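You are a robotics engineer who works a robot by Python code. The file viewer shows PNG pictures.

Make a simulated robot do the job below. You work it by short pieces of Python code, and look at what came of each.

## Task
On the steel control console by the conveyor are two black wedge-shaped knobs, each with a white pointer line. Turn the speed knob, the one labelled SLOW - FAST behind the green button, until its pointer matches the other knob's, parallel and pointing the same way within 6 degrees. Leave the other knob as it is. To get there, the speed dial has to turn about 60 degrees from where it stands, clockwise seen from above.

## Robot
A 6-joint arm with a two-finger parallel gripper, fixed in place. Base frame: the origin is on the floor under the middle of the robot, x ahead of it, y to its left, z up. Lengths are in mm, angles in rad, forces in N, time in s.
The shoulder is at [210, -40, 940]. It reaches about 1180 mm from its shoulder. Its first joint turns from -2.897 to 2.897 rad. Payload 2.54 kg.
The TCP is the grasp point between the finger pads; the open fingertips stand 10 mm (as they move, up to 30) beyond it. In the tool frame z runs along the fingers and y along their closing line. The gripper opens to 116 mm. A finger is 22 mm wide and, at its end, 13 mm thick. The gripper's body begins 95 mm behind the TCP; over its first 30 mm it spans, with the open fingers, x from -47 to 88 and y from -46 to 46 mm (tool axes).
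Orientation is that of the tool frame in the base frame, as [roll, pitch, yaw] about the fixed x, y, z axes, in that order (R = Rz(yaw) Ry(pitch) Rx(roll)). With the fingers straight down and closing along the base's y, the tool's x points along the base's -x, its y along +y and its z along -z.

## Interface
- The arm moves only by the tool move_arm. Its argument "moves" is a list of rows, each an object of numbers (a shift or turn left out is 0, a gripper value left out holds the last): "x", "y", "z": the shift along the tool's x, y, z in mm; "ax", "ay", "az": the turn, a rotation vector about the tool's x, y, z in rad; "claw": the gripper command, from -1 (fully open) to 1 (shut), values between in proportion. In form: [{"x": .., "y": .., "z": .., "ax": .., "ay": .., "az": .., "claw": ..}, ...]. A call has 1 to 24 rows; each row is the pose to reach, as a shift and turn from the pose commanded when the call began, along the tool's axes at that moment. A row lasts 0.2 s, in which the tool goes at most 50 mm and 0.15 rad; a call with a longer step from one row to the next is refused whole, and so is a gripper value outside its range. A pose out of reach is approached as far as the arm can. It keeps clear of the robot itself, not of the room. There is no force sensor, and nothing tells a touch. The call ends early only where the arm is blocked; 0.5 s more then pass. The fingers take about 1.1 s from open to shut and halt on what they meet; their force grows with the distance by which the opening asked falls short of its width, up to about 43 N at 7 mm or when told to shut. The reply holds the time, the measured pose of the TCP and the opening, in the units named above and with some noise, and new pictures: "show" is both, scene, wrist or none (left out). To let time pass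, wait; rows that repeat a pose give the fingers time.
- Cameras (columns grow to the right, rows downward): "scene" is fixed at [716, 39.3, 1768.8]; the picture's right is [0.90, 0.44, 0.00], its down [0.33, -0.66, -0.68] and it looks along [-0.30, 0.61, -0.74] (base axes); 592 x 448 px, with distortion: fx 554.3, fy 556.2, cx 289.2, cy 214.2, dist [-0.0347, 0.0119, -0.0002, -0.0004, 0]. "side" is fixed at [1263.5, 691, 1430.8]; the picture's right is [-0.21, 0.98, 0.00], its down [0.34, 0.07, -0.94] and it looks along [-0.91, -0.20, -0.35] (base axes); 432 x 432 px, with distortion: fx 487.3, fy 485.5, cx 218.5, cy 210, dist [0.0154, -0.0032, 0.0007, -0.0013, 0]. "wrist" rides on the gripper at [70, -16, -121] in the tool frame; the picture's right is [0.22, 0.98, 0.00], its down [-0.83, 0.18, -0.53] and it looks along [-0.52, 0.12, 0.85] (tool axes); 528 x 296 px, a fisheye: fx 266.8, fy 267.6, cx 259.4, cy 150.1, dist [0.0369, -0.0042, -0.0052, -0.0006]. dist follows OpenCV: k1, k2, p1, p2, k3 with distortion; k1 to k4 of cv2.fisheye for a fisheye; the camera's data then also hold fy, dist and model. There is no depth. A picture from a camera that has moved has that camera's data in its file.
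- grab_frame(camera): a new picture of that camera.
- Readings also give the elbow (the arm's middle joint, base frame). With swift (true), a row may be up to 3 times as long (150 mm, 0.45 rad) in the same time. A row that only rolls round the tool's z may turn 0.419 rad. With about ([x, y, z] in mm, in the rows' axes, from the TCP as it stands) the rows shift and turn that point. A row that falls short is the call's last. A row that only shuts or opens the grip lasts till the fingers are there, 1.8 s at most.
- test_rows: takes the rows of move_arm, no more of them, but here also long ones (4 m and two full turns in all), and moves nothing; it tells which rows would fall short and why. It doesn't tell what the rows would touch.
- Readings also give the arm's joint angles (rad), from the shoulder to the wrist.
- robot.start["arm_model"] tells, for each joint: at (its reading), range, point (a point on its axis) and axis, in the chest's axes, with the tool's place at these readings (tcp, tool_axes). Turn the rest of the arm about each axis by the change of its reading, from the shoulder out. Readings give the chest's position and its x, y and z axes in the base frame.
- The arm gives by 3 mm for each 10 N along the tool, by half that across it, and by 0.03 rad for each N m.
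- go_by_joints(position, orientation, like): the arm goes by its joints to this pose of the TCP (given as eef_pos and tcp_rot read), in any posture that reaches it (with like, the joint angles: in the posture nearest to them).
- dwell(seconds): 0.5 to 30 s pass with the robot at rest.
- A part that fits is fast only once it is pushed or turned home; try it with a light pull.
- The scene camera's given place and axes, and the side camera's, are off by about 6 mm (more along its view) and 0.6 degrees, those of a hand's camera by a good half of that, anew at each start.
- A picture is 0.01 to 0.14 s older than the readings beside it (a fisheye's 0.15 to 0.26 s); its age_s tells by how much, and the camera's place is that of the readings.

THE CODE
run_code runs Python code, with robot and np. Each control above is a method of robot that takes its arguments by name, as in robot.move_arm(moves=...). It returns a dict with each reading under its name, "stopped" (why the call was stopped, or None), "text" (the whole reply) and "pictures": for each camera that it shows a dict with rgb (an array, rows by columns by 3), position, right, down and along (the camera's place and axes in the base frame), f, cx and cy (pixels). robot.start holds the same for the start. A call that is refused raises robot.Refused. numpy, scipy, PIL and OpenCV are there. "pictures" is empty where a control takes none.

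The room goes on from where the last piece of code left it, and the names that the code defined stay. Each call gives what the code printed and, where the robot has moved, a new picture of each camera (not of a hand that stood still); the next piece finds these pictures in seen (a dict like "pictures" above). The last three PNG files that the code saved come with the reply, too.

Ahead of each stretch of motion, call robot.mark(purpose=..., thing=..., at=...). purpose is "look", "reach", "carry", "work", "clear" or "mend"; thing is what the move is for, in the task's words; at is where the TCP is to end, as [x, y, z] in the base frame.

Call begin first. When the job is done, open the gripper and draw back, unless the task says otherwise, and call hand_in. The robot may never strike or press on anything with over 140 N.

Request:
begin()

```text
The code runs in /workdir/runs/start0.
clock: 0.0
eef_pos: [513.3, 219.7, 1235.4]
tcp_rot: [-3.141, 0.001, -3.141]
finger_gap: 116.0
joint angles: [-0.707, -0.188, 0.0, 1.306, 0.0, 1.569, 0.707]
elbow: [146.8, -94.1, 1377.1]
chest position: [211.4, -0.1, 939.3]
chest axes: [[1.0, 0.0004, -0.0006], [-0.0004, 1.0, -0.0002], [0.0006, 0.0002, 1.0]]
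at 0 s; pictures: scene, wrist, side
```

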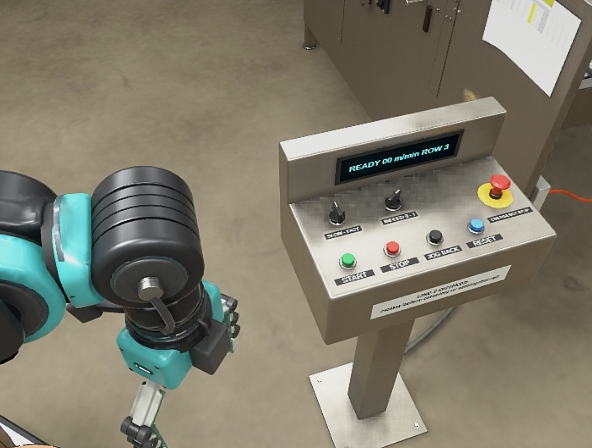

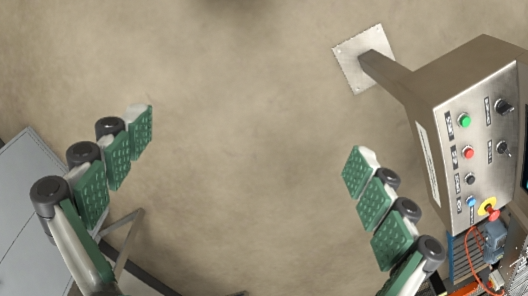

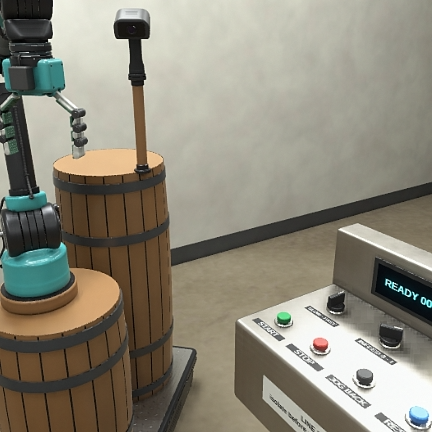

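```python
import numpy as np, cv2
from PIL import Image
st=robot.start
print(st.keys())
for k,v in st.items():
    if k!='pictures': print(k,v)
for c,p in st['pictures'].items():
    print(c,{k:(v if k!='rgb' else v.shape) for k,v in p.items()})
def crop(rgb,box,s,name):
    im=Image.fromarray(rgb).crop(box); im=im.resize((im.width*s,im.height*s),Image.BICUBIC); im.save(name)
P=st['pictures']
crop(P['scene']['rgb'],(300,160,450,290),7,'a.png')
crop(P['side']['rgb'],(260,270,432,400),6,'b.png')
crop(P['wrist']['rgb'],(428,70,528,200),7,'c.png')
```

```text
dict_keys(['stopped', 'text', 'clock', 'eef_pos', 'tcp_rot', 'finger_gap', 'joint angles', 'elbow', 'chest position', 'chest axes', 'pictures', 'arm_model'])
stopped None
text clock: 0.0
eef_pos: [513.3, 219.7, 1235.4]
tcp_rot: [-3.141, 0.001, -3.141]
finger_gap: 116.0
joint angles: [-0.707, -0.188, 0.0, 1.306, 0.0, 1.569, 0.707]
elbow: [146.8, -94.1, 1377.1]
chest position: [211.4, -0.1, 939.3]
chest axes: [[1.0, 0.0004, -0.0006], [-0.0004, 1.0, -0.0002], [0.0006, 0.0002, 1.0]]
clock 0.0
eef_pos [513.3, 219.7, 1235.4]
tcp_rot [-3.141, 0.001, -3.141]
finger_gap 116.0
joint angles [-0.707, -0.188, 0.0, 1.306, 0.0, 1.569, 0.707]
elbow [146.8, -94.1, 1377.1]
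chest position [211.4, -0.1, 939.3]
chest axes [[1.0, 0.0004, -0.0006], [-0.0004, 1.0, -0.0002], [0.0006, 0.0002, 1.0]]
arm_model {'at': [-0.70721, -0.1885, 0.0, 1.30551, -0.00035, 1.56888, 0.70686], 'range': [[-2.86234, 2.86234], [-0.90757, 1.46608], [0.0, 0.0], [0.48869, 2.9147], [-2.86234, 2.86234], [-2.00713, 2.00713], [-3.00197, 3.00197]], 'point': [[-0.5, -40.1, -159.2], [-0.5, -40.2, 0.8], [-19.6, -56.5, 132.0], [-64.2, -94.4, 438.1], [225.3, 153.1, 541.8], [301.4, 218.0, 541.9], [301.5, 218.1, 476.9]], 'axis': [[0.0006, 0.0002, -1.0], [0.0, 0.0, 0.0], [0.0, 0.0, 0.0], [0.0, 0.0, 0.0], [0.7602, 0.6497, 0.0005], [-0.6497, 0.7602, -0.0005], [0.0022, 0.0012, -1.0]], 'slides': [False, False, False, False, False, False, False], 'tcp': [301.9, 218.3, 296.9], 'tool_axes': [[-1.0, -0.0003, -0.0022], [-0.0003, 1.0, 0.0012], [0.0022, 0.0012, -1.0]]}
scene {'position': array([ 716. ,   39.3, 1768.8]), 'right': array([0.8958, 0.4445, 0.    ]), 'down': array([ 0.3271, -0.6591, -0.6772]), 'along': array([-0.301 ,  0.6066, -0.7358]), 'f': 554.3, 'cx': 289.2, 'cy': 214.2, 'fy': 556.2, 'dist': array([-0.0347,  0.0119, -0.0002, -0.0004,  0.    ]), 'model': 'radial', 'age_s': 0.039, 'rgb': (448, 592, 3)}
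wrist {'position': array([ 443. ,  204. , 1355.6]), 'right': array([-0.2171,  0.9761,  0.001 ]), 'down': array([0.8248, 0.1829, 0.535 ]), 'along': array([ 0.522 ,  0.117 , -0.8448]), 'f': 266.8, 'cx': 259.4, 'cy': 150.1, 'fy': 267.6, 'dist': array([ 0.0369, -0.0042, -0.0052, -0.0006]), 'model': 'fisheye', 'age_s': 0.196, 'rgb': (296, 528, 3)}
side {'position': array([1263.5,  691. , 1430.8]), 'right': array([-0.2136,  0.9769,  0.    ]), 'down': array([ 0.3428,  0.0749, -0.9364]), 'along': array([-0.9148, -0.2   , -0.3509]), 'f': 487.3, 'cx': 218.5, 'cy': 210.0, 'fy': 485.5, 'dist': array([ 0.0154, -0.0032,  0.0007, -0.0013,  0.    ]), 'model': 'radial', 'age_s': 0.092, 'rgb': (432, 432, 3)}
at 0 s; pictures: a.png, b.png, c.png
```

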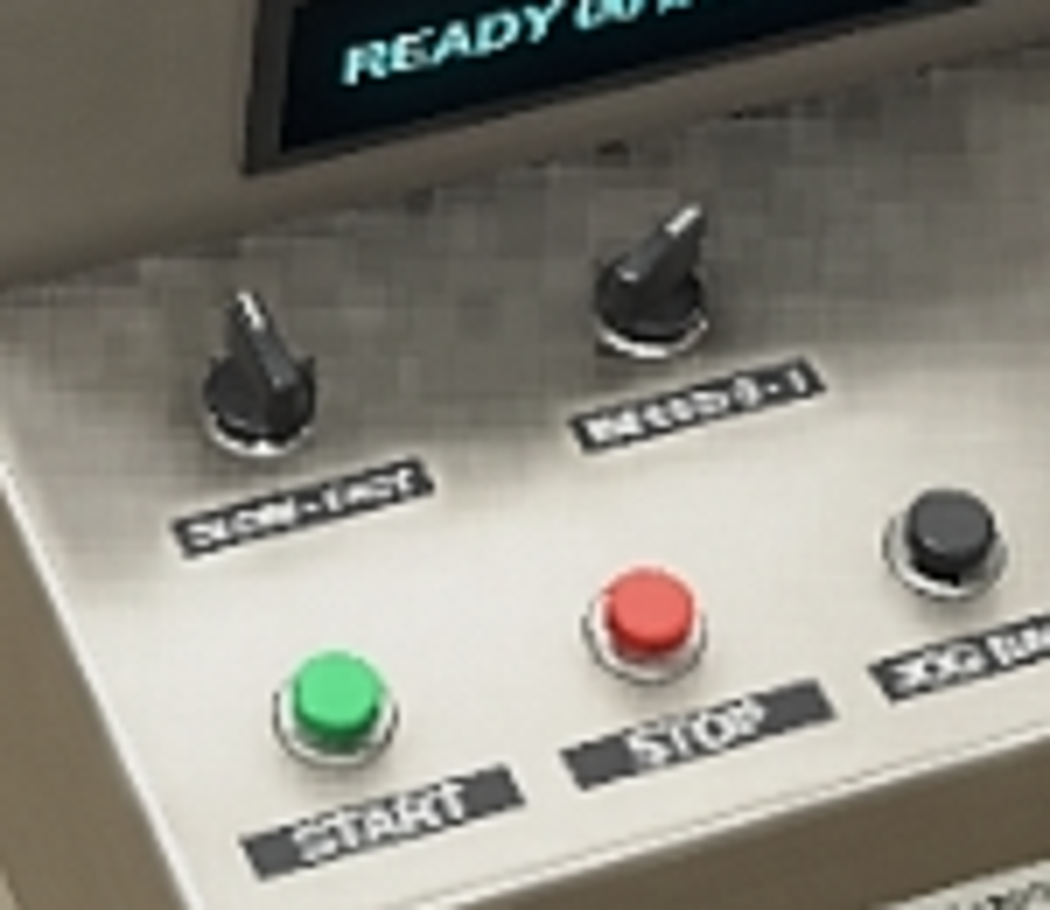

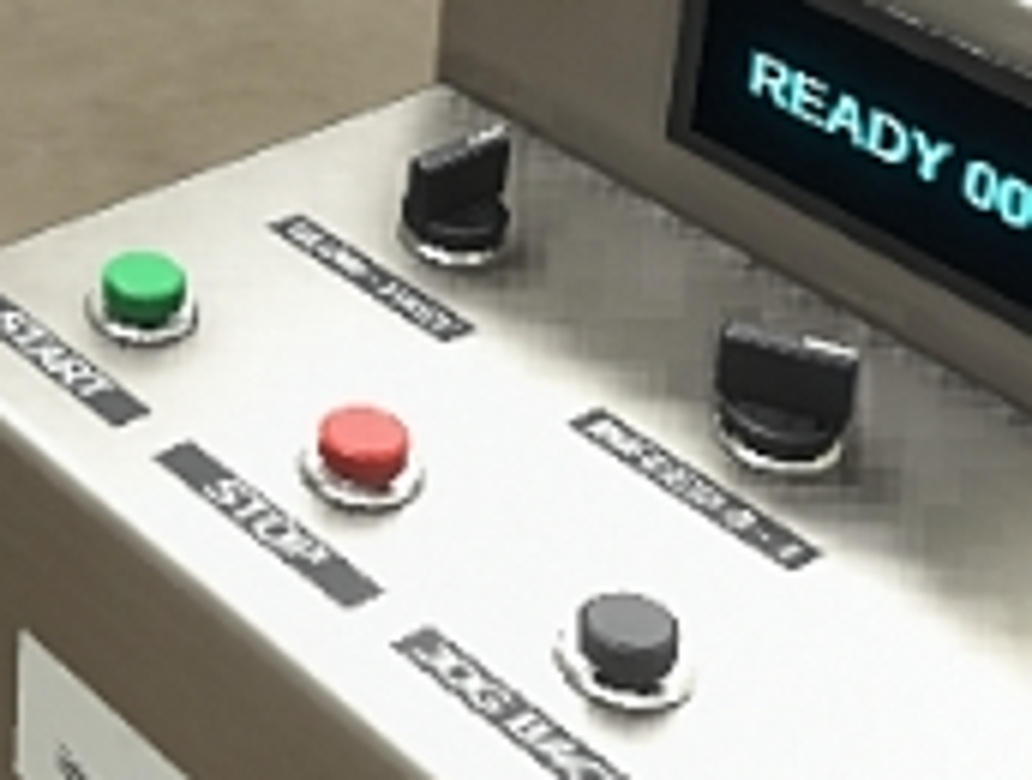

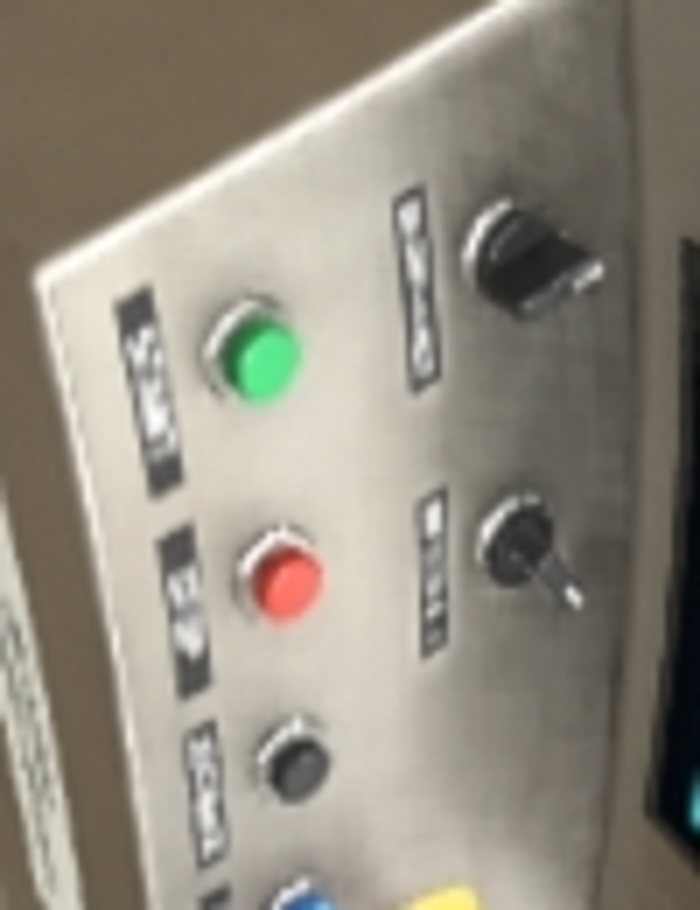

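```python
def avg(cam,n=8):
    ims=[]
    for i in range(n):
        r=robot.grab_frame(camera=cam)
        p=r['pictures'][cam]; ims.append(p['rgb'].astype(float))
    q=dict(p); q['rgb']=np.clip(np.mean(ims,0),0,255).round().astype(np.uint8); return q
A={c:avg(c) for c in ['scene','side','wrist']}
def Rc(p): return np.array([p['right'],p['down'],p['along']])
def K(p): return np.array([[p['f'],0,p['cx']],[0,p['fy'],p['cy']],[0,0,1.]])
def ray(p,uv):
    uv=np.array(uv,float).reshape(1,1,2)
    if p['model']=='fisheye': n=cv2.fisheye.undistortPoints(uv,K(p),np.array(p['dist'],float))
    else: n=cv2.undistortPoints(uv,K(p),np.array(p['dist'],float))
    d=Rc(p).T@np.array([*n.ravel(),1.]); return d/np.linalg.norm(d)
def proj(p,X):
    X=np.atleast_2d(np.array(X,float)); c=(X-p['position'])@Rc(p).T
    if p['model']=='fisheye': u,_=cv2.fisheye.projectPoints(c.reshape(-1,1,3),np.zeros(3),np.zeros(3),K(p),np.array(p['dist'],float))
    else: u,_=cv2.projectPoints(c,np.zeros(3),np.zeros(3),K(p),np.array(p['dist'],float))
    return u.reshape(-1,2)
def tri(obs):
    M=np.zeros((3,3));b=np.zeros(3)
    for p,uv in obs:
        d=ray(p,uv);Q=np.eye(3)-np.outer(d,d);M+=Q;b+=Q@p['position']
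    X=np.linalg.solve(M,b)
    return X,[np.round(proj(p,X)[0]-uv,1) for p,uv in obs]
def cr(box,s,u,v): return (box[0]+(u+.5)/s-.5, box[1]+(v+.5)/s-.5)
a=lambda u,v:(A['scene'],cr((300,160),7,u,v))
b=lambda u,v:(A['side'],cr((260,270),6,u,v))
c=lambda u,v:(A['wrist'],cr((428,70),7,u,v))
F={'green':[a(338,688),b(144,273),c(268,358)],'red':[a(650,603),b(364,430),c(292,583)],'black':[a(952,523),b(629,620),c(303,769)],
'tip1':[a(243,295),b(503,129),c(598,267)],'tail1':[a(283,383),b(414,170),c(523,311)],
'tip2':[a(695,209),b(857,354),c(578,604)],'tail2':[a(623,274),b(724,328),c(517,553)],
'lab1a':[a(170,523),b(290,214),c(425,185)],'lab1b':[a(437,491),b(452,341),c(412,394)],
'startA':[a(240,840),c(150,286)],'stopA':[a(560,752),b(185,440),c(192,524)],'stopB':[a(838,714),b(349,608),c(181,698)]}
for k,o in F.items():
    X,e=tri(o);print(k,X.round(1),e, tri(o[:2])[0].round(1))
crop(A['scene']['rgb'],(320,180,415,240),11,'a.png')
crop(A['side']['rgb'],(315,280,415,360),11,'b.png')
crop(A['scene']['rgb'],(260,80,570,360),3,'c.png')
```

```text
green [531.4 647.3 964.2] [array([-1.5,  2.2]), array([0.7, 0.4]), array([1.4, 1.4])] [534.1 647.6 968.3]
red [595.3 710.6 964.5] [array([-1.5,  2.1]), array([0.7, 0.6]), array([1.4, 1.4])] [597.8 710.7 969. ]
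black [659.3 774.  964.6] [array([-1.8,  1.9]), array([0.7, 1.1]), array([1.2, 1.5])] [662.1 773.4 969.9]
tip1 [460.3 747.9 984.4] [array([-1.2,  2.5]), array([0.9, 0.1]), array([1.5, 1.2])] [462.6 747.9 988.2]
tail1 [483.5 723.2 982.3] [array([-0.9,  3. ]), array([ 1.6, -0.7]), array([1.1, 1. ])] [485.4 723.1 985.3]
tip2 [562.4 836.  985.6] [array([-1.3,  2.2]), array([1.2, 0.2]), array([1. , 1.1])] [564.7 835.3 989.6]
tail2 [553.8 802.5 980.4] [array([-1.1,  4.2]), array([0.2, 1.6]), array([3.7, 1.6])] [554.7 803.7 986.9]
lab1a [466.6 688.1 952.5] [array([-1. ,  2.6]), array([ 1.5, -0.7]), array([0.8, 1. ])] [468.8 688.1 955.3]
lab1b [527.  734.6 950.7] [array([-1.2,  2. ]), array([0.5, 0.5]), array([1.4, 1.1])] [529.1 734.6 954.6]
startA [525.8 605.9 946.1] [array([0.2, 1.7]), array([1.5, 0.1])] [525.8 605.9 946.1]
stopA [590.1 664.2 951.9] [array([-0.7,  1.8]), array([ 0.8, -0.1]), array([0.9, 0.7])] [591.3 664.5 954.3]
stopB [650.5 709.  950.5] [array([-1.5,  1.9]), array([0.6, 0.7]), array([1.2, 1.3])] [652.9 709.  955. ]
at 0 s; pictures: a.png, b.png, c.png
```

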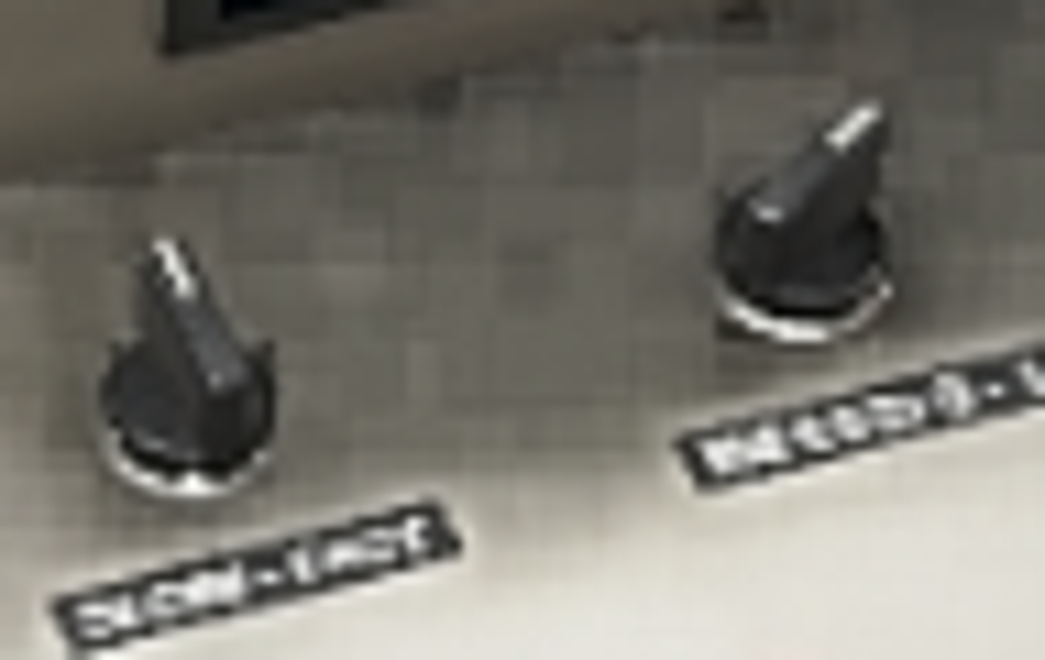

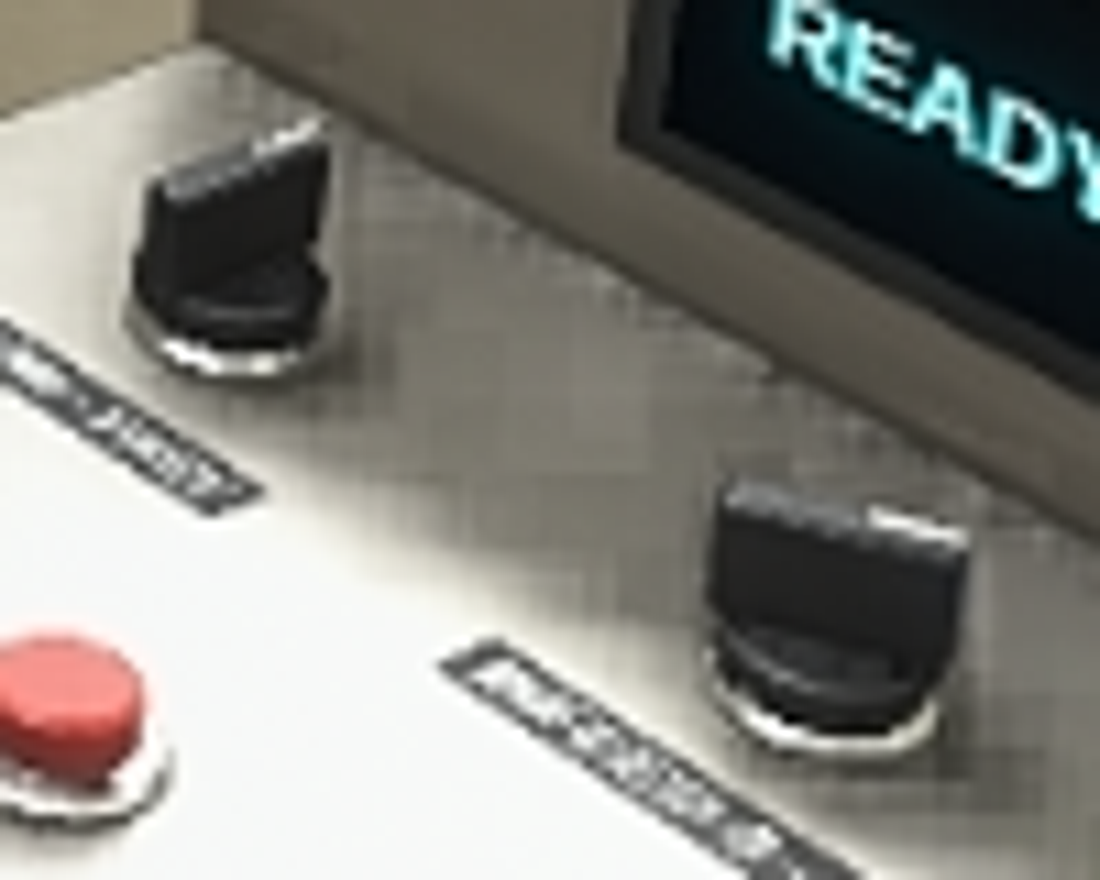

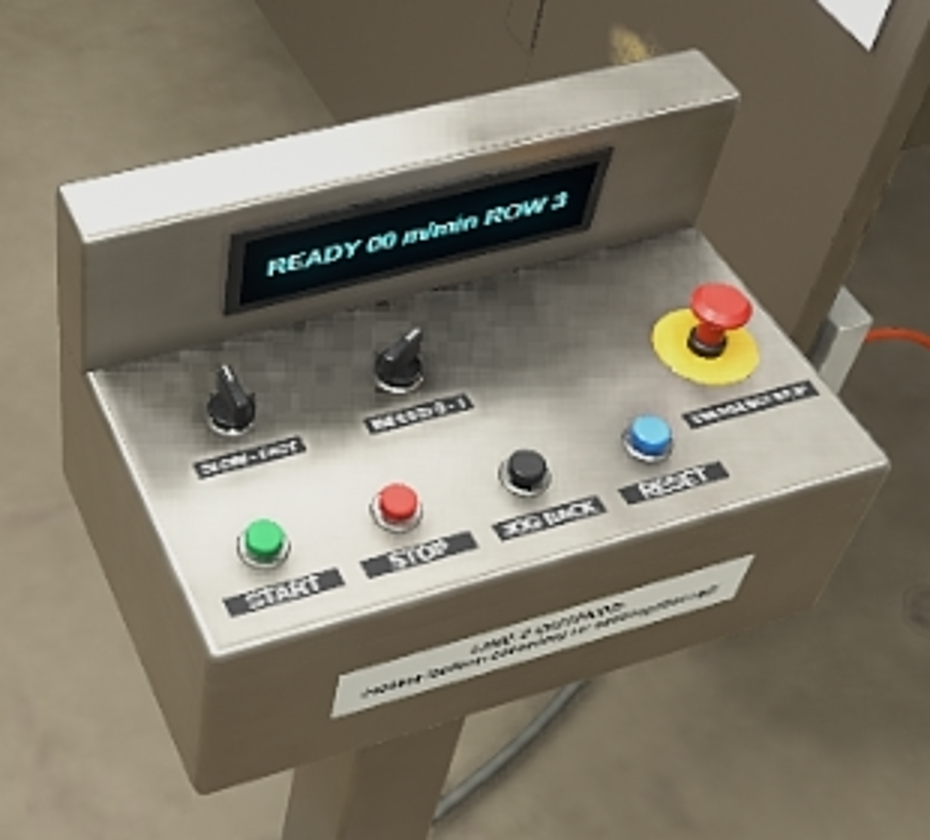

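```python
s3=lambda u,v:(A['scene'],cr((260,80),3,u,v))
G={'wallbase':[s3(88,373),b(440,85)],'topfront':[s3(85,241),(A['side'],(337.5,229.5))],'topback':[s3(60,187),(A['side'],(356.5,223))],
'frontleft':[s3(216,654),(A['side'],(236,320.5)),c(38,275)]}
for k,o in G.items():
    X,e=tri(o);print(k,X.round(1),e)
def onz(p,uv,z):
    d=ray(p,uv);return p['position']+d*(z-p['position'][2])/d[2]
for uv in [(88,373),(697,229),(888,465),(216,654)]:
    print(onz(*s3(*uv),954).round(1))
for uv in [(85,241),(738,96),(60,187),(697,49)]:
    print(onz(*s3(*uv),1075).round(1))
crop(A['side']['rgb'],(220,200,432,432),4,'b.png')
crop(A['side']['rgb'],(0,0,150,200),5,'a.png')
crop(A['wrist']['rgb'],(0,0,528,296),2,'c.png')
```

```text
wallbase [371.4 733.  952.3] [array([0. , 1.8]), array([ 1.3, -1.3])]
topfront [ 369.4  732.5 1070. ] [array([-0.1,  2.3]), array([ 1.5, -1.6])]
topback [ 333.1  769.1 1072.5] [array([-0.1,  2.2]), array([ 1.5, -1.6])]
frontleft [536.4 565.6 946.2] [array([-1.2,  2.5]), array([ 1.1, -0.2]), array([1.3, 1.2])]
[369.8 736.  954. ]
[ 708.7 1068.4  954. ]
[871.6 893.3 954. ]
[537.8 566.3 954. ]
[ 369.2  733.2 1075. ]
[ 705.2 1066.7 1075. ]
[ 331.7  772.4 1075. ]
[ 667.7 1108.9 1075. ]
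at 0 s; pictures: b.png, a.png, c.png
```

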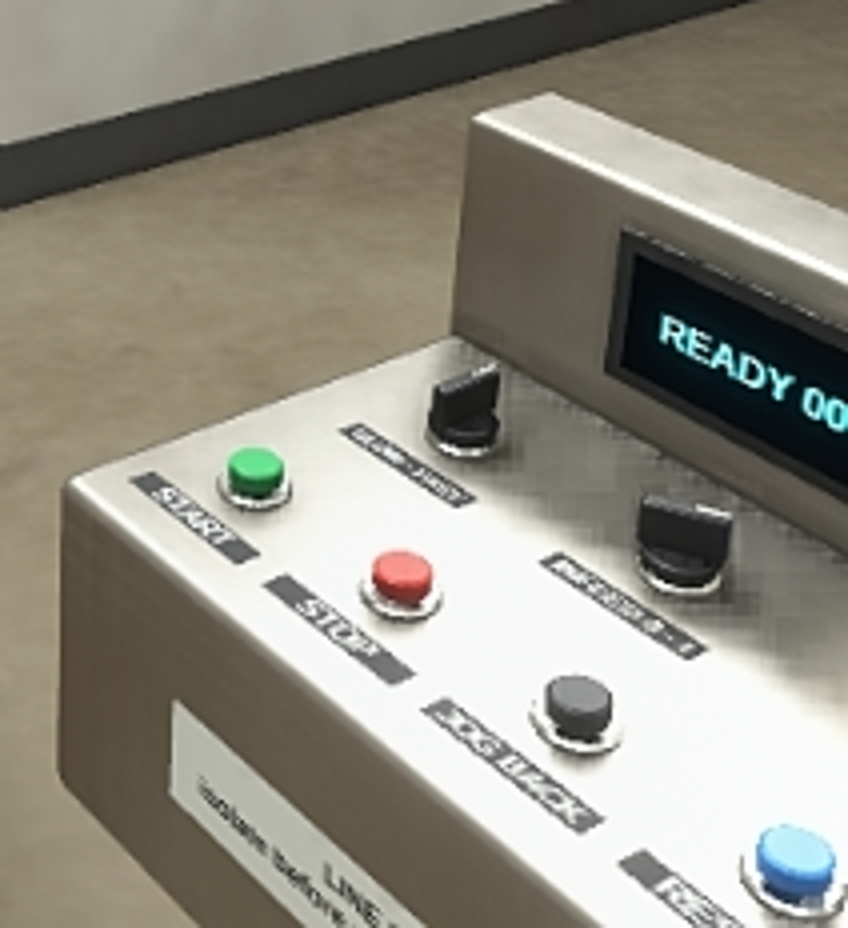

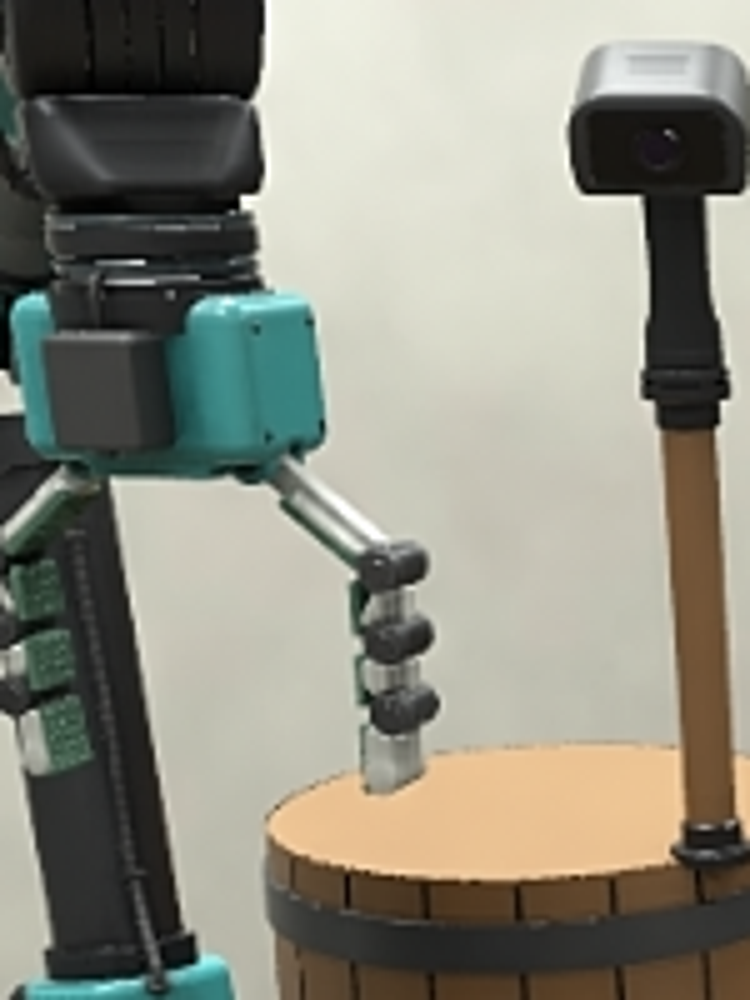

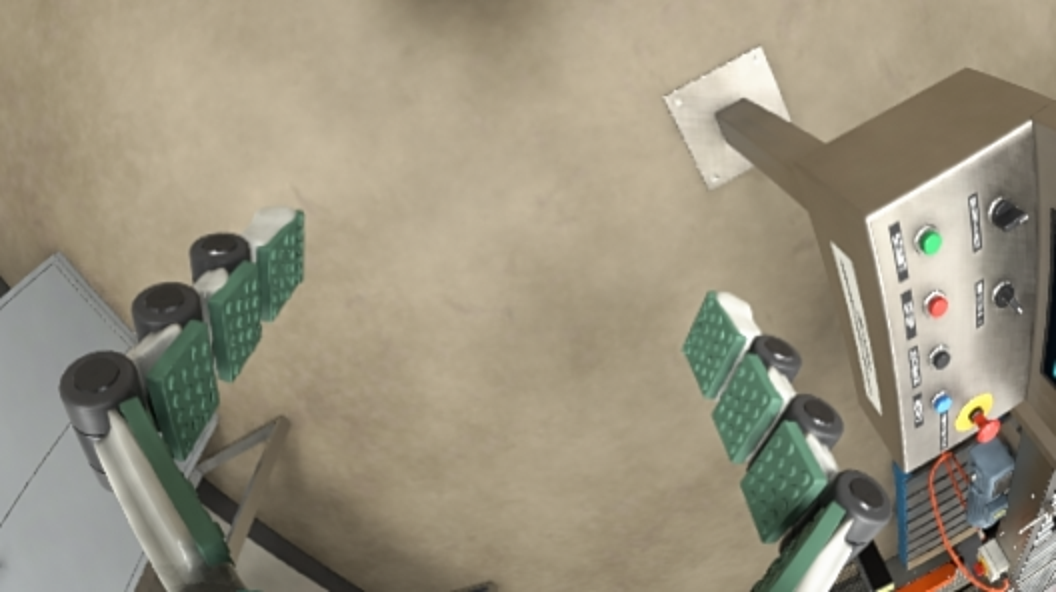

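```python
from scipy.spatial.transform import Rotation as Ro
def Rdown(deg):  # tool x heading deg, fingers down
    t=np.radians(deg);x=np.array([np.cos(t),np.sin(t),0]);z=np.array([0,0,-1.]);return np.column_stack([x,np.cross(z,x),z])
cmd={'p':np.array(st['eef_pos']),'R':Ro.from_euler('xyz',st['tcp_rot']).as_matrix(),'claw':-1.}
def mkrows(poses):
    rows=[]
    for p,R,cl in poses:
        d=cmd['R'].T@(np.array(p)-cmd['p']);r=Ro.from_matrix(cmd['R'].T@R).as_rotvec()
        rows.append(dict(x=float(d[0]),y=float(d[1]),z=float(d[2]),ax=float(r[0]),ay=float(r[1]),az=float(r[2]),claw=float(cl)))
    return rows
def go(poses,show='both'):
    r=robot.move_arm(moves=mkrows(poses),show=show)
    cmd['p']=np.array(poses[-1][0],float);cmd['R']=poses[-1][1];cmd['claw']=poses[-1][2]
    print(r['text']);return r
def ease(t): return 0.85*(3*t*t-2*t**3)+0.15*t
p0=cmd['p'].copy();p1=np.array([472,735,1050.])
pm=np.array([500,640,1190.])
poses=[]
for i in range(1,25):
    s=ease(i/24)
    p=(1-s)**2*p0+2*s*(1-s)*pm+s*s*p1
    poses.append((p,Rdown(180+133*s),-1+1.35*min(1,s*1.2)))
print(np.round([np.linalg.norm(poses[i][0]-(poses[i-1][0] if i else p0)) for i in range(24)]))
print(robot.test_rows(moves=mkrows(poses))['text'])
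```

```text
[ 9. 16. 21. 26. 30. 33. 35. 36. 36. 36. 35. 34. 32. 29. 27. 24. 22. 19.
 17. 14. 12.  9.  6.  4.]
every row is in reach
at 0 s; pictures: scene, wrist, side
```

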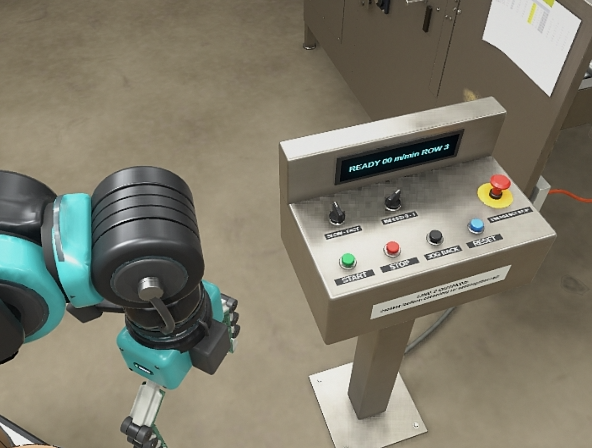

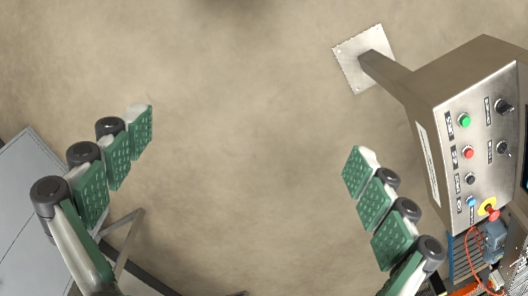

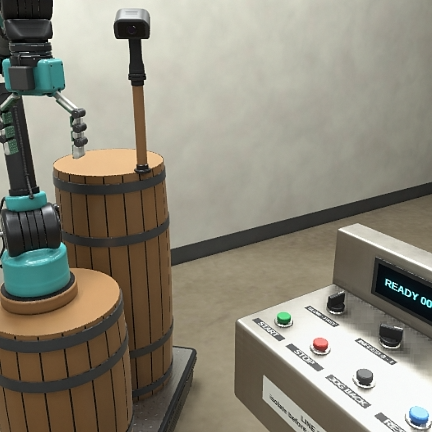

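```python
robot.mark(purpose='reach',thing='speed knob (SLOW - FAST)',at=[472,735,1050])
r=go(poses)
H={c:avg(c) for c in ['scene','side','wrist']}
print({k:v for k,v in H['wrist'].items() if k!='rgb'})
crop(H['wrist']['rgb'],(60,30,360,230),4,'a.png')
crop(H['side']['rgb'],(280,200,432,370),6,'b.png')
crop(H['scene']['rgb'],(280,120,430,270),6,'c.png')
```

```text
clock: 5.8
eef_pos: [471.6, 733.0, 1050.6]
tcp_rot: [-3.141, -0.003, -0.819]
finger_gap: 38.0
joint angles: [-1.244, 0.81, 0.0, 1.44, -0.002, 1.571, -1.079]
elbow: [312.1, 263.0, 1248.2]
joints allow a turn about the tool's z of: [4.014, -1.92]
chest position: [211.1, 0.9, 939.0]
chest axes: [[1.0, 0.0, -0.0006], [0.0, 1.0, -0.0019], [0.0006, 0.0019, 1.0]]
{'position': array([ 531.7,  693.1, 1171.5]), 'right': array([-5.667e-01, -8.240e-01,  1.000e-04]), 'down': array([-0.6985,  0.4804,  0.5305]), 'along': array([-0.4371,  0.3005, -0.8477]), 'f': 266.8, 'cx': 259.4, 'cy': 150.1, 'fy': 267.6, 'dist': array([ 0.0369, -0.0042, -0.0052, -0.0006]), 'model': 'fisheye', 'age_s': 0.21}
at 6 s; pictures: scene, wrist, side, a.png, b.png, c.png
```

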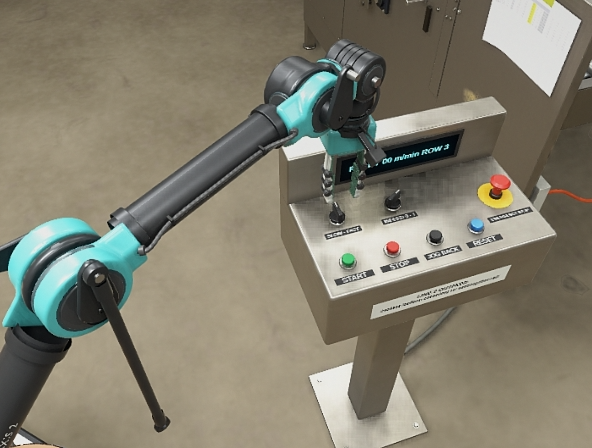

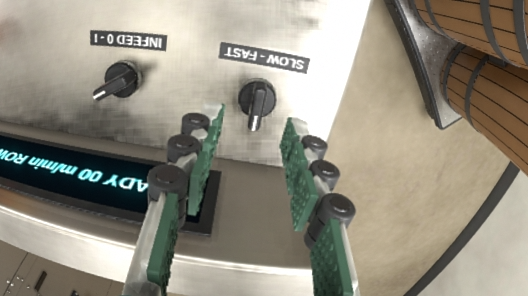

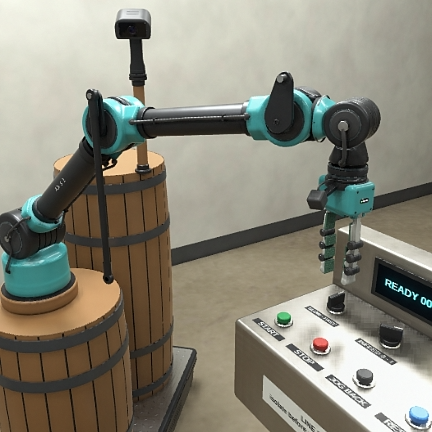

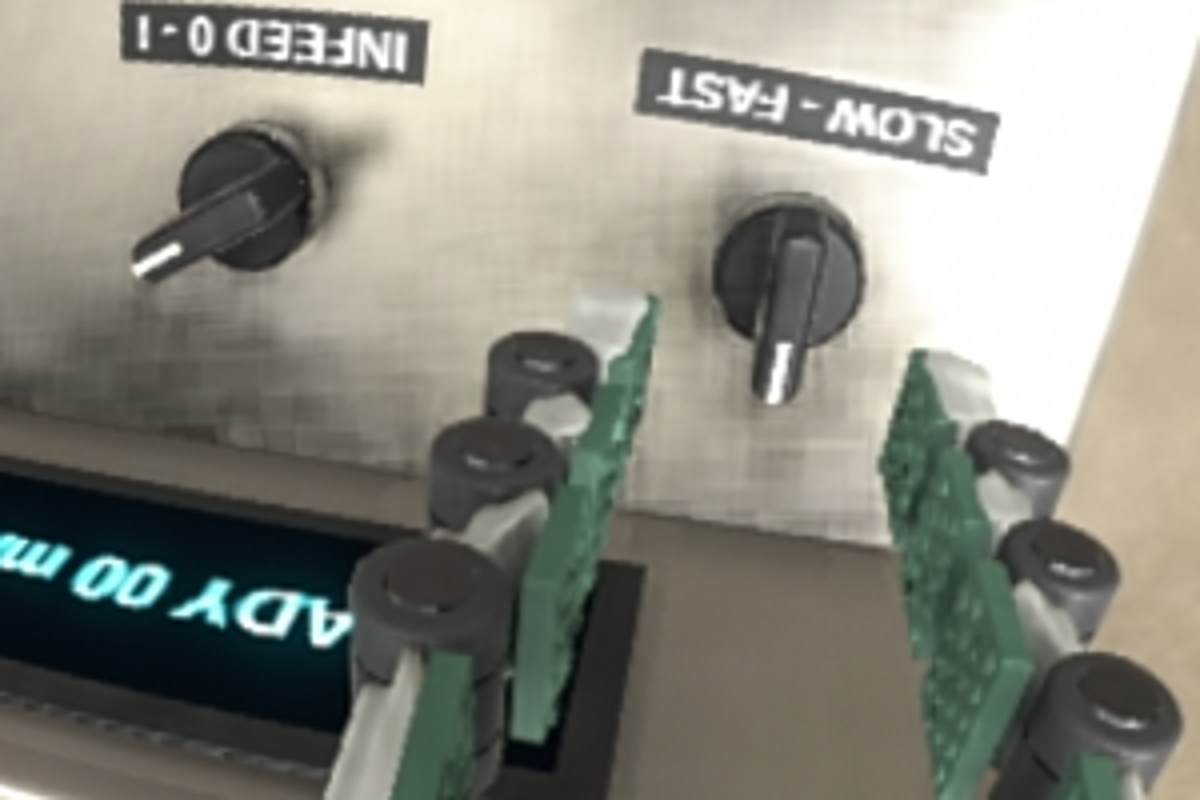

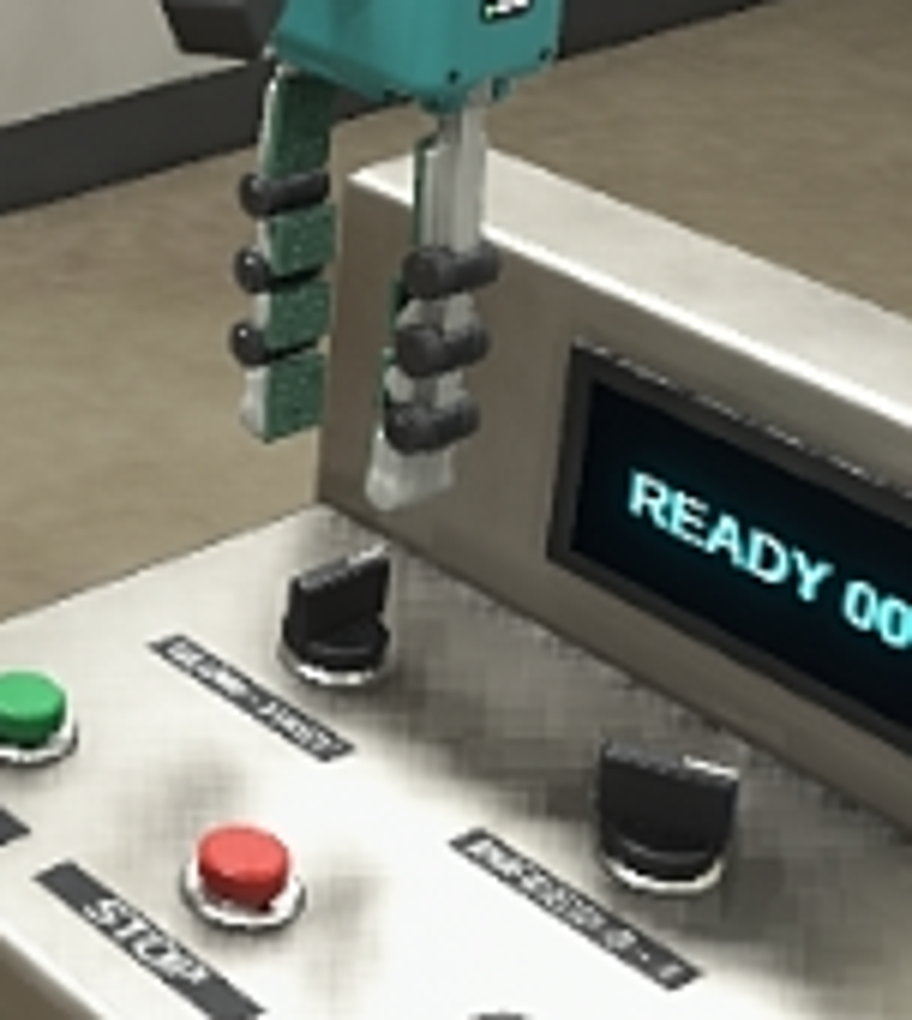

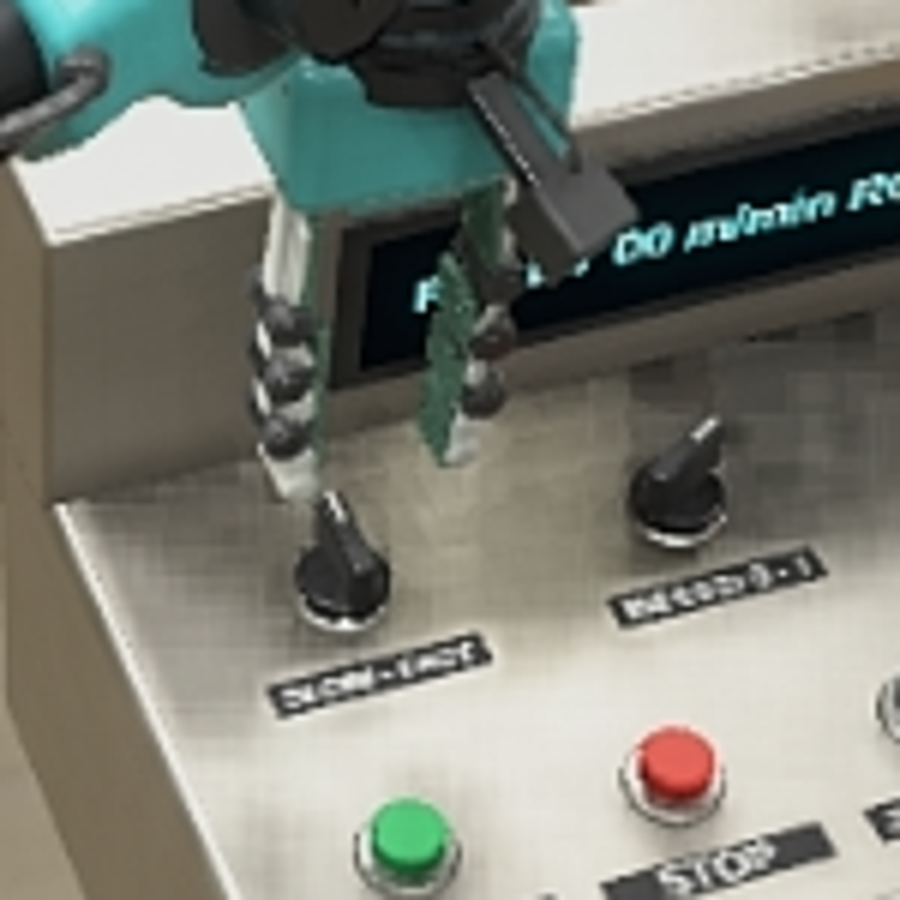

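```python
crop(H['wrist']['rgb'],(205,65,305,150),10,'a.png')
crop(H['wrist']['rgb'],(85,50,155,110),14,'b.png')
crop(H['side']['rgb'],(310,250,370,320),14,'c.png')
rr=[robot.grab_frame(camera='wrist') for i in range(8)]
print(rr[0].keys())
try:
    print(np.mean([x['eef_pos'] for x in rr],0),[x['tcp_rot'] for x in rr])
except Exception as e: print(e)
print([x['pictures']['wrist']['position'] for x in rr])
```

```text
dict_keys(['stopped', 'text', 'taken', 'pictures'])
'eef_pos'
[array([ 531.7,  693.1, 1171.5]), array([ 531.7,  693.1, 1171.5]), array([ 531.7,  693.1, 1171.5]), array([ 531.7,  693.1, 1171.5]), array([ 531.7,  693.1, 1171.5]), array([ 531.7,  693.1, 1171.5]), array([ 531.7,  693.1, 1171.5]), array([ 531.7,  693.1, 1171.5])]
at 6 s; pictures: a.png, b.png, c.png
```

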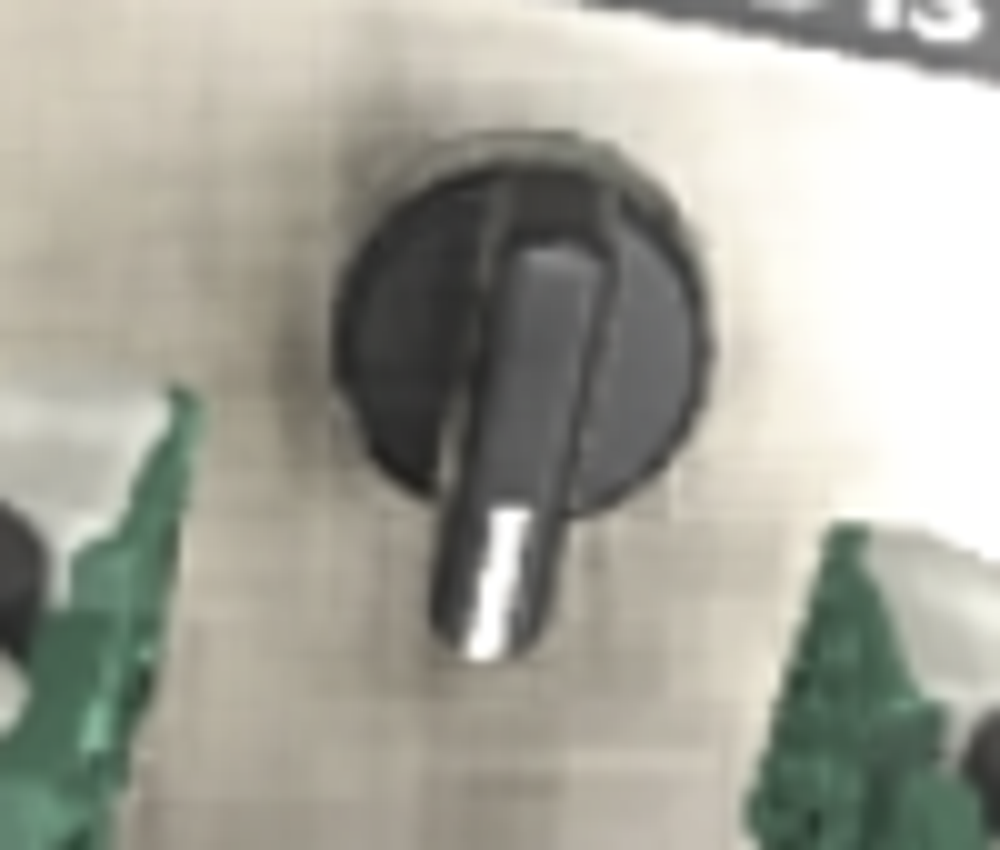

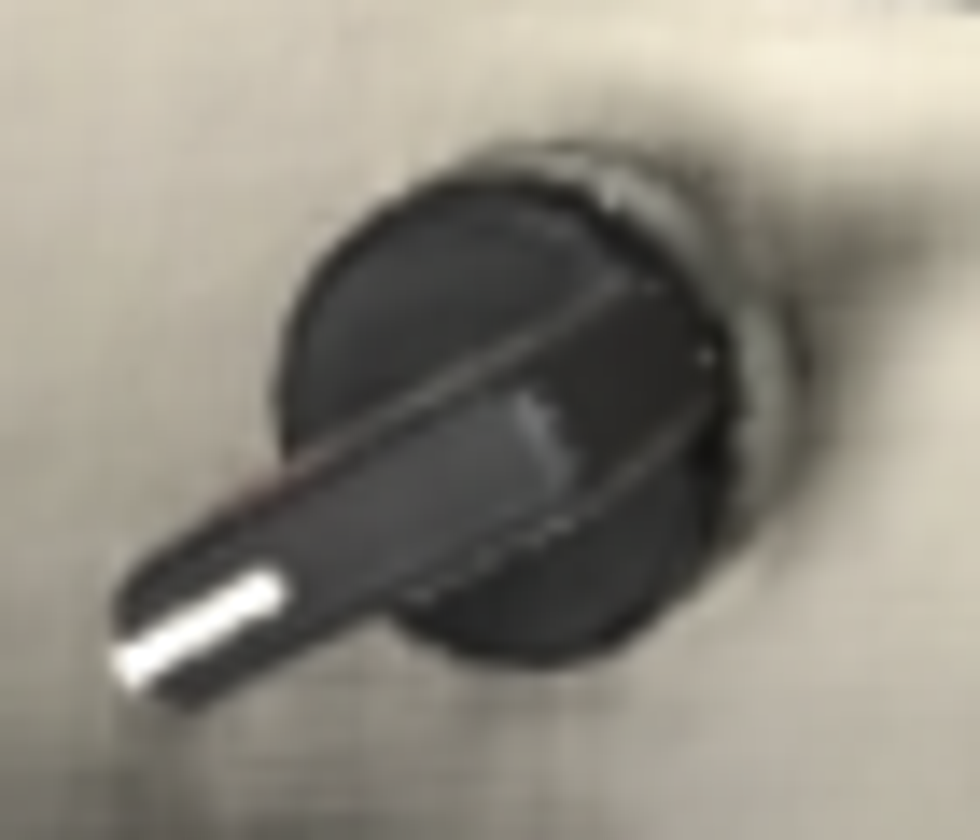

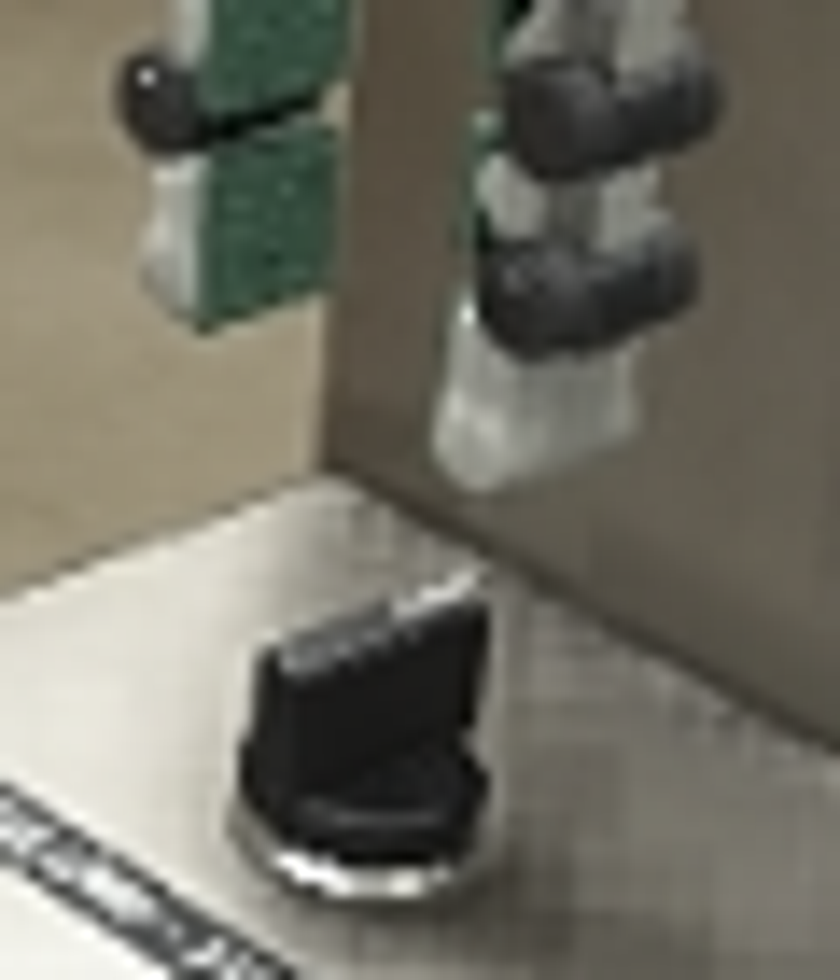

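```python
from scipy.optimize import least_squares
tcpH=np.array(r['eef_pos']);RH=Ro.from_euler('xyz',r['tcp_rot']).as_matrix()
R0=Ro.from_euler('xyz',st['tcp_rot']).as_matrix()
cams={'sc':A['scene'],'si':A['side'],'w0':A['wrist'],'w1':H['wrist']}
sa=lambda u,v:('sc',cr((300,160),7,u,v)); sb=lambda u,v:('si',cr((260,270),6,u,v)); sw=lambda u,v:('w0',cr((428,70),7,u,v))
a11=lambda u,v:('sc',cr((320,180),11,u,v)); b11=lambda u,v:('si',cr((315,280),11,u,v))
h4=lambda u,v:('w1',cr((60,30),4,u,v)); h10=lambda u,v:('w1',cr((205,65),10,u,v)); h14=lambda u,v:('w1',cr((85,50),14,u,v))
s14=lambda u,v:('si',cr((310,250),14,u,v)); c6=lambda u,v:('sc',cr((280,120),6,u,v)); sc3=lambda u,v:('sc',cr((260,80),3,u,v))
O={'green':[sa(338,688),sb(144,273),sw(268,358)],'red':[sa(650,603),sb(364,430),sw(292,583)],'black':[sa(952,523),sb(629,620),sw(303,769)],
'tip1':[a11(161,240),b11(320,122),sw(600,266),h10(483,660)],'in1':[a11(187,294),b11(254,150),h10(511,508)],'tail1':[a11(223,380),b11(166,187),h10(558,250)],
'tip2':[a11(874,106),b11(966,540),sw(580,607),h14(120,672)],'in2':[a11(833,143),b11(869,516),h14(282,584)],'tail2':[a11(765,213),b11(727,492),h14(548,440)],
'l1_bl':[sa(170,523),sb(290,214),sw(425,185),h4(987,175)],'l1_fr':[sa(437,491),sb(452,341),sw(412,394),h4(644,48)],
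'l1_fl':[sa(186,558),sb(266,228),h4(1000,115)],'l1_br':[sa(420,458),sb(477,328),h4(634,110)],
'l2_bl':[sa(568,420),sb(592,407),h4(424,85)],'l2_fl':[sa(584,452),sb(568,421),h4(429,21)],'l2_br':[sa(809,358),sb(823,552),h4(122,58)],'l2_fr':[sa(828,389),sb(803,571),h4(122,2)],
'stopA':[sa(560,752),sb(185,440),sw(192,524)],'stopB':[sa(838,714),sb(349,608),sw(181,698)]}
# fingertip pad corners: (x sign,y sign)
FT=[((1,1),h10(828,524)),((1,-1),h10(200,390)),((1,1),s14(207,335)),((-1,1),s14(328,292)),((1,-1),c6(442,466))]
names=list(O)
def adj(x):
    out={}
    for k,(i,Rt) in {'sc':(0,np.eye(3)),'si':(6,np.eye(3)),'w0':(12,R0),'w1':(12,RH)}.items():
        p=dict(cams[k]);dR=Ro.from_rotvec(Rt@x[i+3:i+6]).as_matrix()
        p['position']=p['position']+Rt@x[i:i+3]
        for n in('right','down','along'):p[n]=dR@p[n]
        out[k]=p
    return out
def res(x):
    C=adj(x);e=[]
    for j,n in enumerate(names):
        X=x[20+3*j:23+3*j]
        for k,uv in O[n]: e+=list((proj(C[k],X)[0]-uv)/0.4)
    for (sx,sy),(k,uv) in FT:
        X=tcpH+RH@np.array([sx*x[19],sy*19,x[18]]);e+=list((proj(C[k],X)[0]-uv)/0.8)
    e+=list(x[0:3]/5)+list(x[3:6]/.007)+list(x[6:9]/5)+list(x[9:12]/.007)+list(x[12:15]/2.5)+list(x[15:18]/.005)+[(x[19]-10.5)/1]
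    zs=np.array([x[22+3*j] for j,n in enumerate(names) if n[0]=='l' or n.startswith('stop')]);e+=list((zs-zs.mean())/0.5)
    return np.array(e)
x0=np.r_[np.zeros(18),28,10.5,np.concatenate([tri([(cams[k],uv) for k,uv in O[n]])[0] for n in names])]
sol=least_squares(res,x0,loss='soft_l1',x_scale='jac');x=sol.x
print('rms',np.sqrt(np.mean(sol.fun**2)));print(x[:20].round(3))
PT={n:x[20+3*j:23+3*j] for j,n in enumerate(names)}
for n in names: print(n,PT[n].round(1))
C=adj(x)
for (sx,sy),(k,uv) in FT: print(k,(proj(C[k],tcpH+RH@np.array([sx*x[19],sy*19,x[18]]))[0]-uv).round(1))
ang=lambda d:np.degrees(np.arctan2(d[1],d[0]))
for i in '12':
    print(i,ang(PT['tip'+i]-PT['tail'+i]),ang(PT['tip'+i]-PT['in'+i]))
    z=PT['tip'+i][2]
    W={n:onz(C['w1'],[uv for k,uv in O[n+i] if k=='w1'][0],z) for n in('tip','in','tail')}
    print('  wrist',ang(W['tip']-W['tail']),ang(W['tip']-W['in']))
# disc outline
for z in (960,963,966):
  for pts in ([h10(*u) for u in [(332,350),(360,445),(410,497),(600,512),(670,460),(714,350),(690,250),(360,262)]],[h14(*u) for u in [(272,390),(300,275),(400,195),(450,650),(540,670),(640,635),(700,575)]]):
    Q=np.array([onz(C['w1'],uv,z)[:2] for k,uv in pts]);s=np.linalg.lstsq(np.c_[2*Q,np.ones(len(Q))],(Q**2).sum(1),rcond=None)[0]
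    print(z,s[:2].round(1),np.sqrt(s[2]+s[0]**2+s[1]**2).round(1))
```

```text
rms 0.8068347363201104
[-2.5870e+00  3.1520e+00 -5.2770e+00 -1.0000e-03  1.0000e-03  9.0000e-03
 -3.6000e-02 -7.6400e-01  2.5280e+00  1.0000e-03  4.0000e-03 -3.0000e-03
  2.4050e+00  3.6460e+00 -3.4200e-01 -4.0000e-03  0.0000e+00 -7.0000e-03
  2.4823e+01  1.0318e+01]
green [524.3 647.2 966.5]
red [587.3 711.1 966.3]
black [650.8 775.  965.9]
tip1 [452.2 747.5 987.1]
in1 [461.5 738.3 986.4]
tail1 [476.4 723.9 985.8]
tip2 [553.4 837.6 986.8]
in2 [549.8 824.7 986.5]
tail2 [544.8 805.7 984.5]
l1_bl [457.8 689.4 953. ]
l1_fr [519.5 733.4 952.9]
l1_fl [467.3 680.5 952.6]
l1_br [510.4 742.7 952.9]
l2_bl [542.  775.1 952.8]
l2_fl [551.5 765.7 952.9]
l2_br [595.  828.1 952.8]
l2_fr [604.2 819.4 952.5]
stopA [582.1 664.5 952.9]
stopB [642.6 709.5 952.5]
w1 [-0.  -0.3]
w1 [0.6 0.3]
si [ 0.4 -0.3]
si [0.4 0.1]
sc [0.1 0. ]
1 135.7288246091479 135.4126317978419
  wrist 136.1089119656165 135.99044491376395
2 74.92336613696968 74.50677037405863
  wrist 75.51222198580557 75.05045891716793
960 [462.9 736.3] 16.3
960 [549.7 823.6] 16.4
963 [463.9 735.7] 16.0
963 [549.4 821.7] 16.2
966 [464.9 735. ] 15.8
966 [549.1 819.8] 16.0
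at 6 s; pictures: none, as the robot has not moved
```

```python
from PIL import ImageDraw
ax1=np.array([464.2,735.7])
def overlay(p,rgb,box,s,curves,name):
    im=Image.fromarray(rgb).crop(box);im=im.resize((im.width*s,im.height*s),Image.BICUBIC);d=ImageDraw.Draw(im)
    for X,col in curves:
        u=(proj(p,X)-box[:2]+.5)*s-.5;d.line([tuple(q) for q in u],fill=col,width=1)
    im.save(name)
t=np.linspace(0,2*np.pi,60)
circ=lambda z,R=16:np.c_[ax1[0]+R*np.cos(t),ax1[1]+R*np.sin(t),z+0*t]
cur=[(circ(953),'blue'),(circ(965),'red'),(np.array([[*ax1,953],[*ax1,986]]),'yellow')]
overlay(C['si'],H['side']['rgb'],(318,282,356,320),22,cur,'a.png')
overlay(C['sc'],H['scene']['rgb'],(320,196,356,232),22,cur,'b.png')
overlay(C['w1'],H['wrist']['rgb'],(225,70,295,140),12,cur,'c.png')
```

```text
at 6 s; pictures: a.png, b.png, c.png
```

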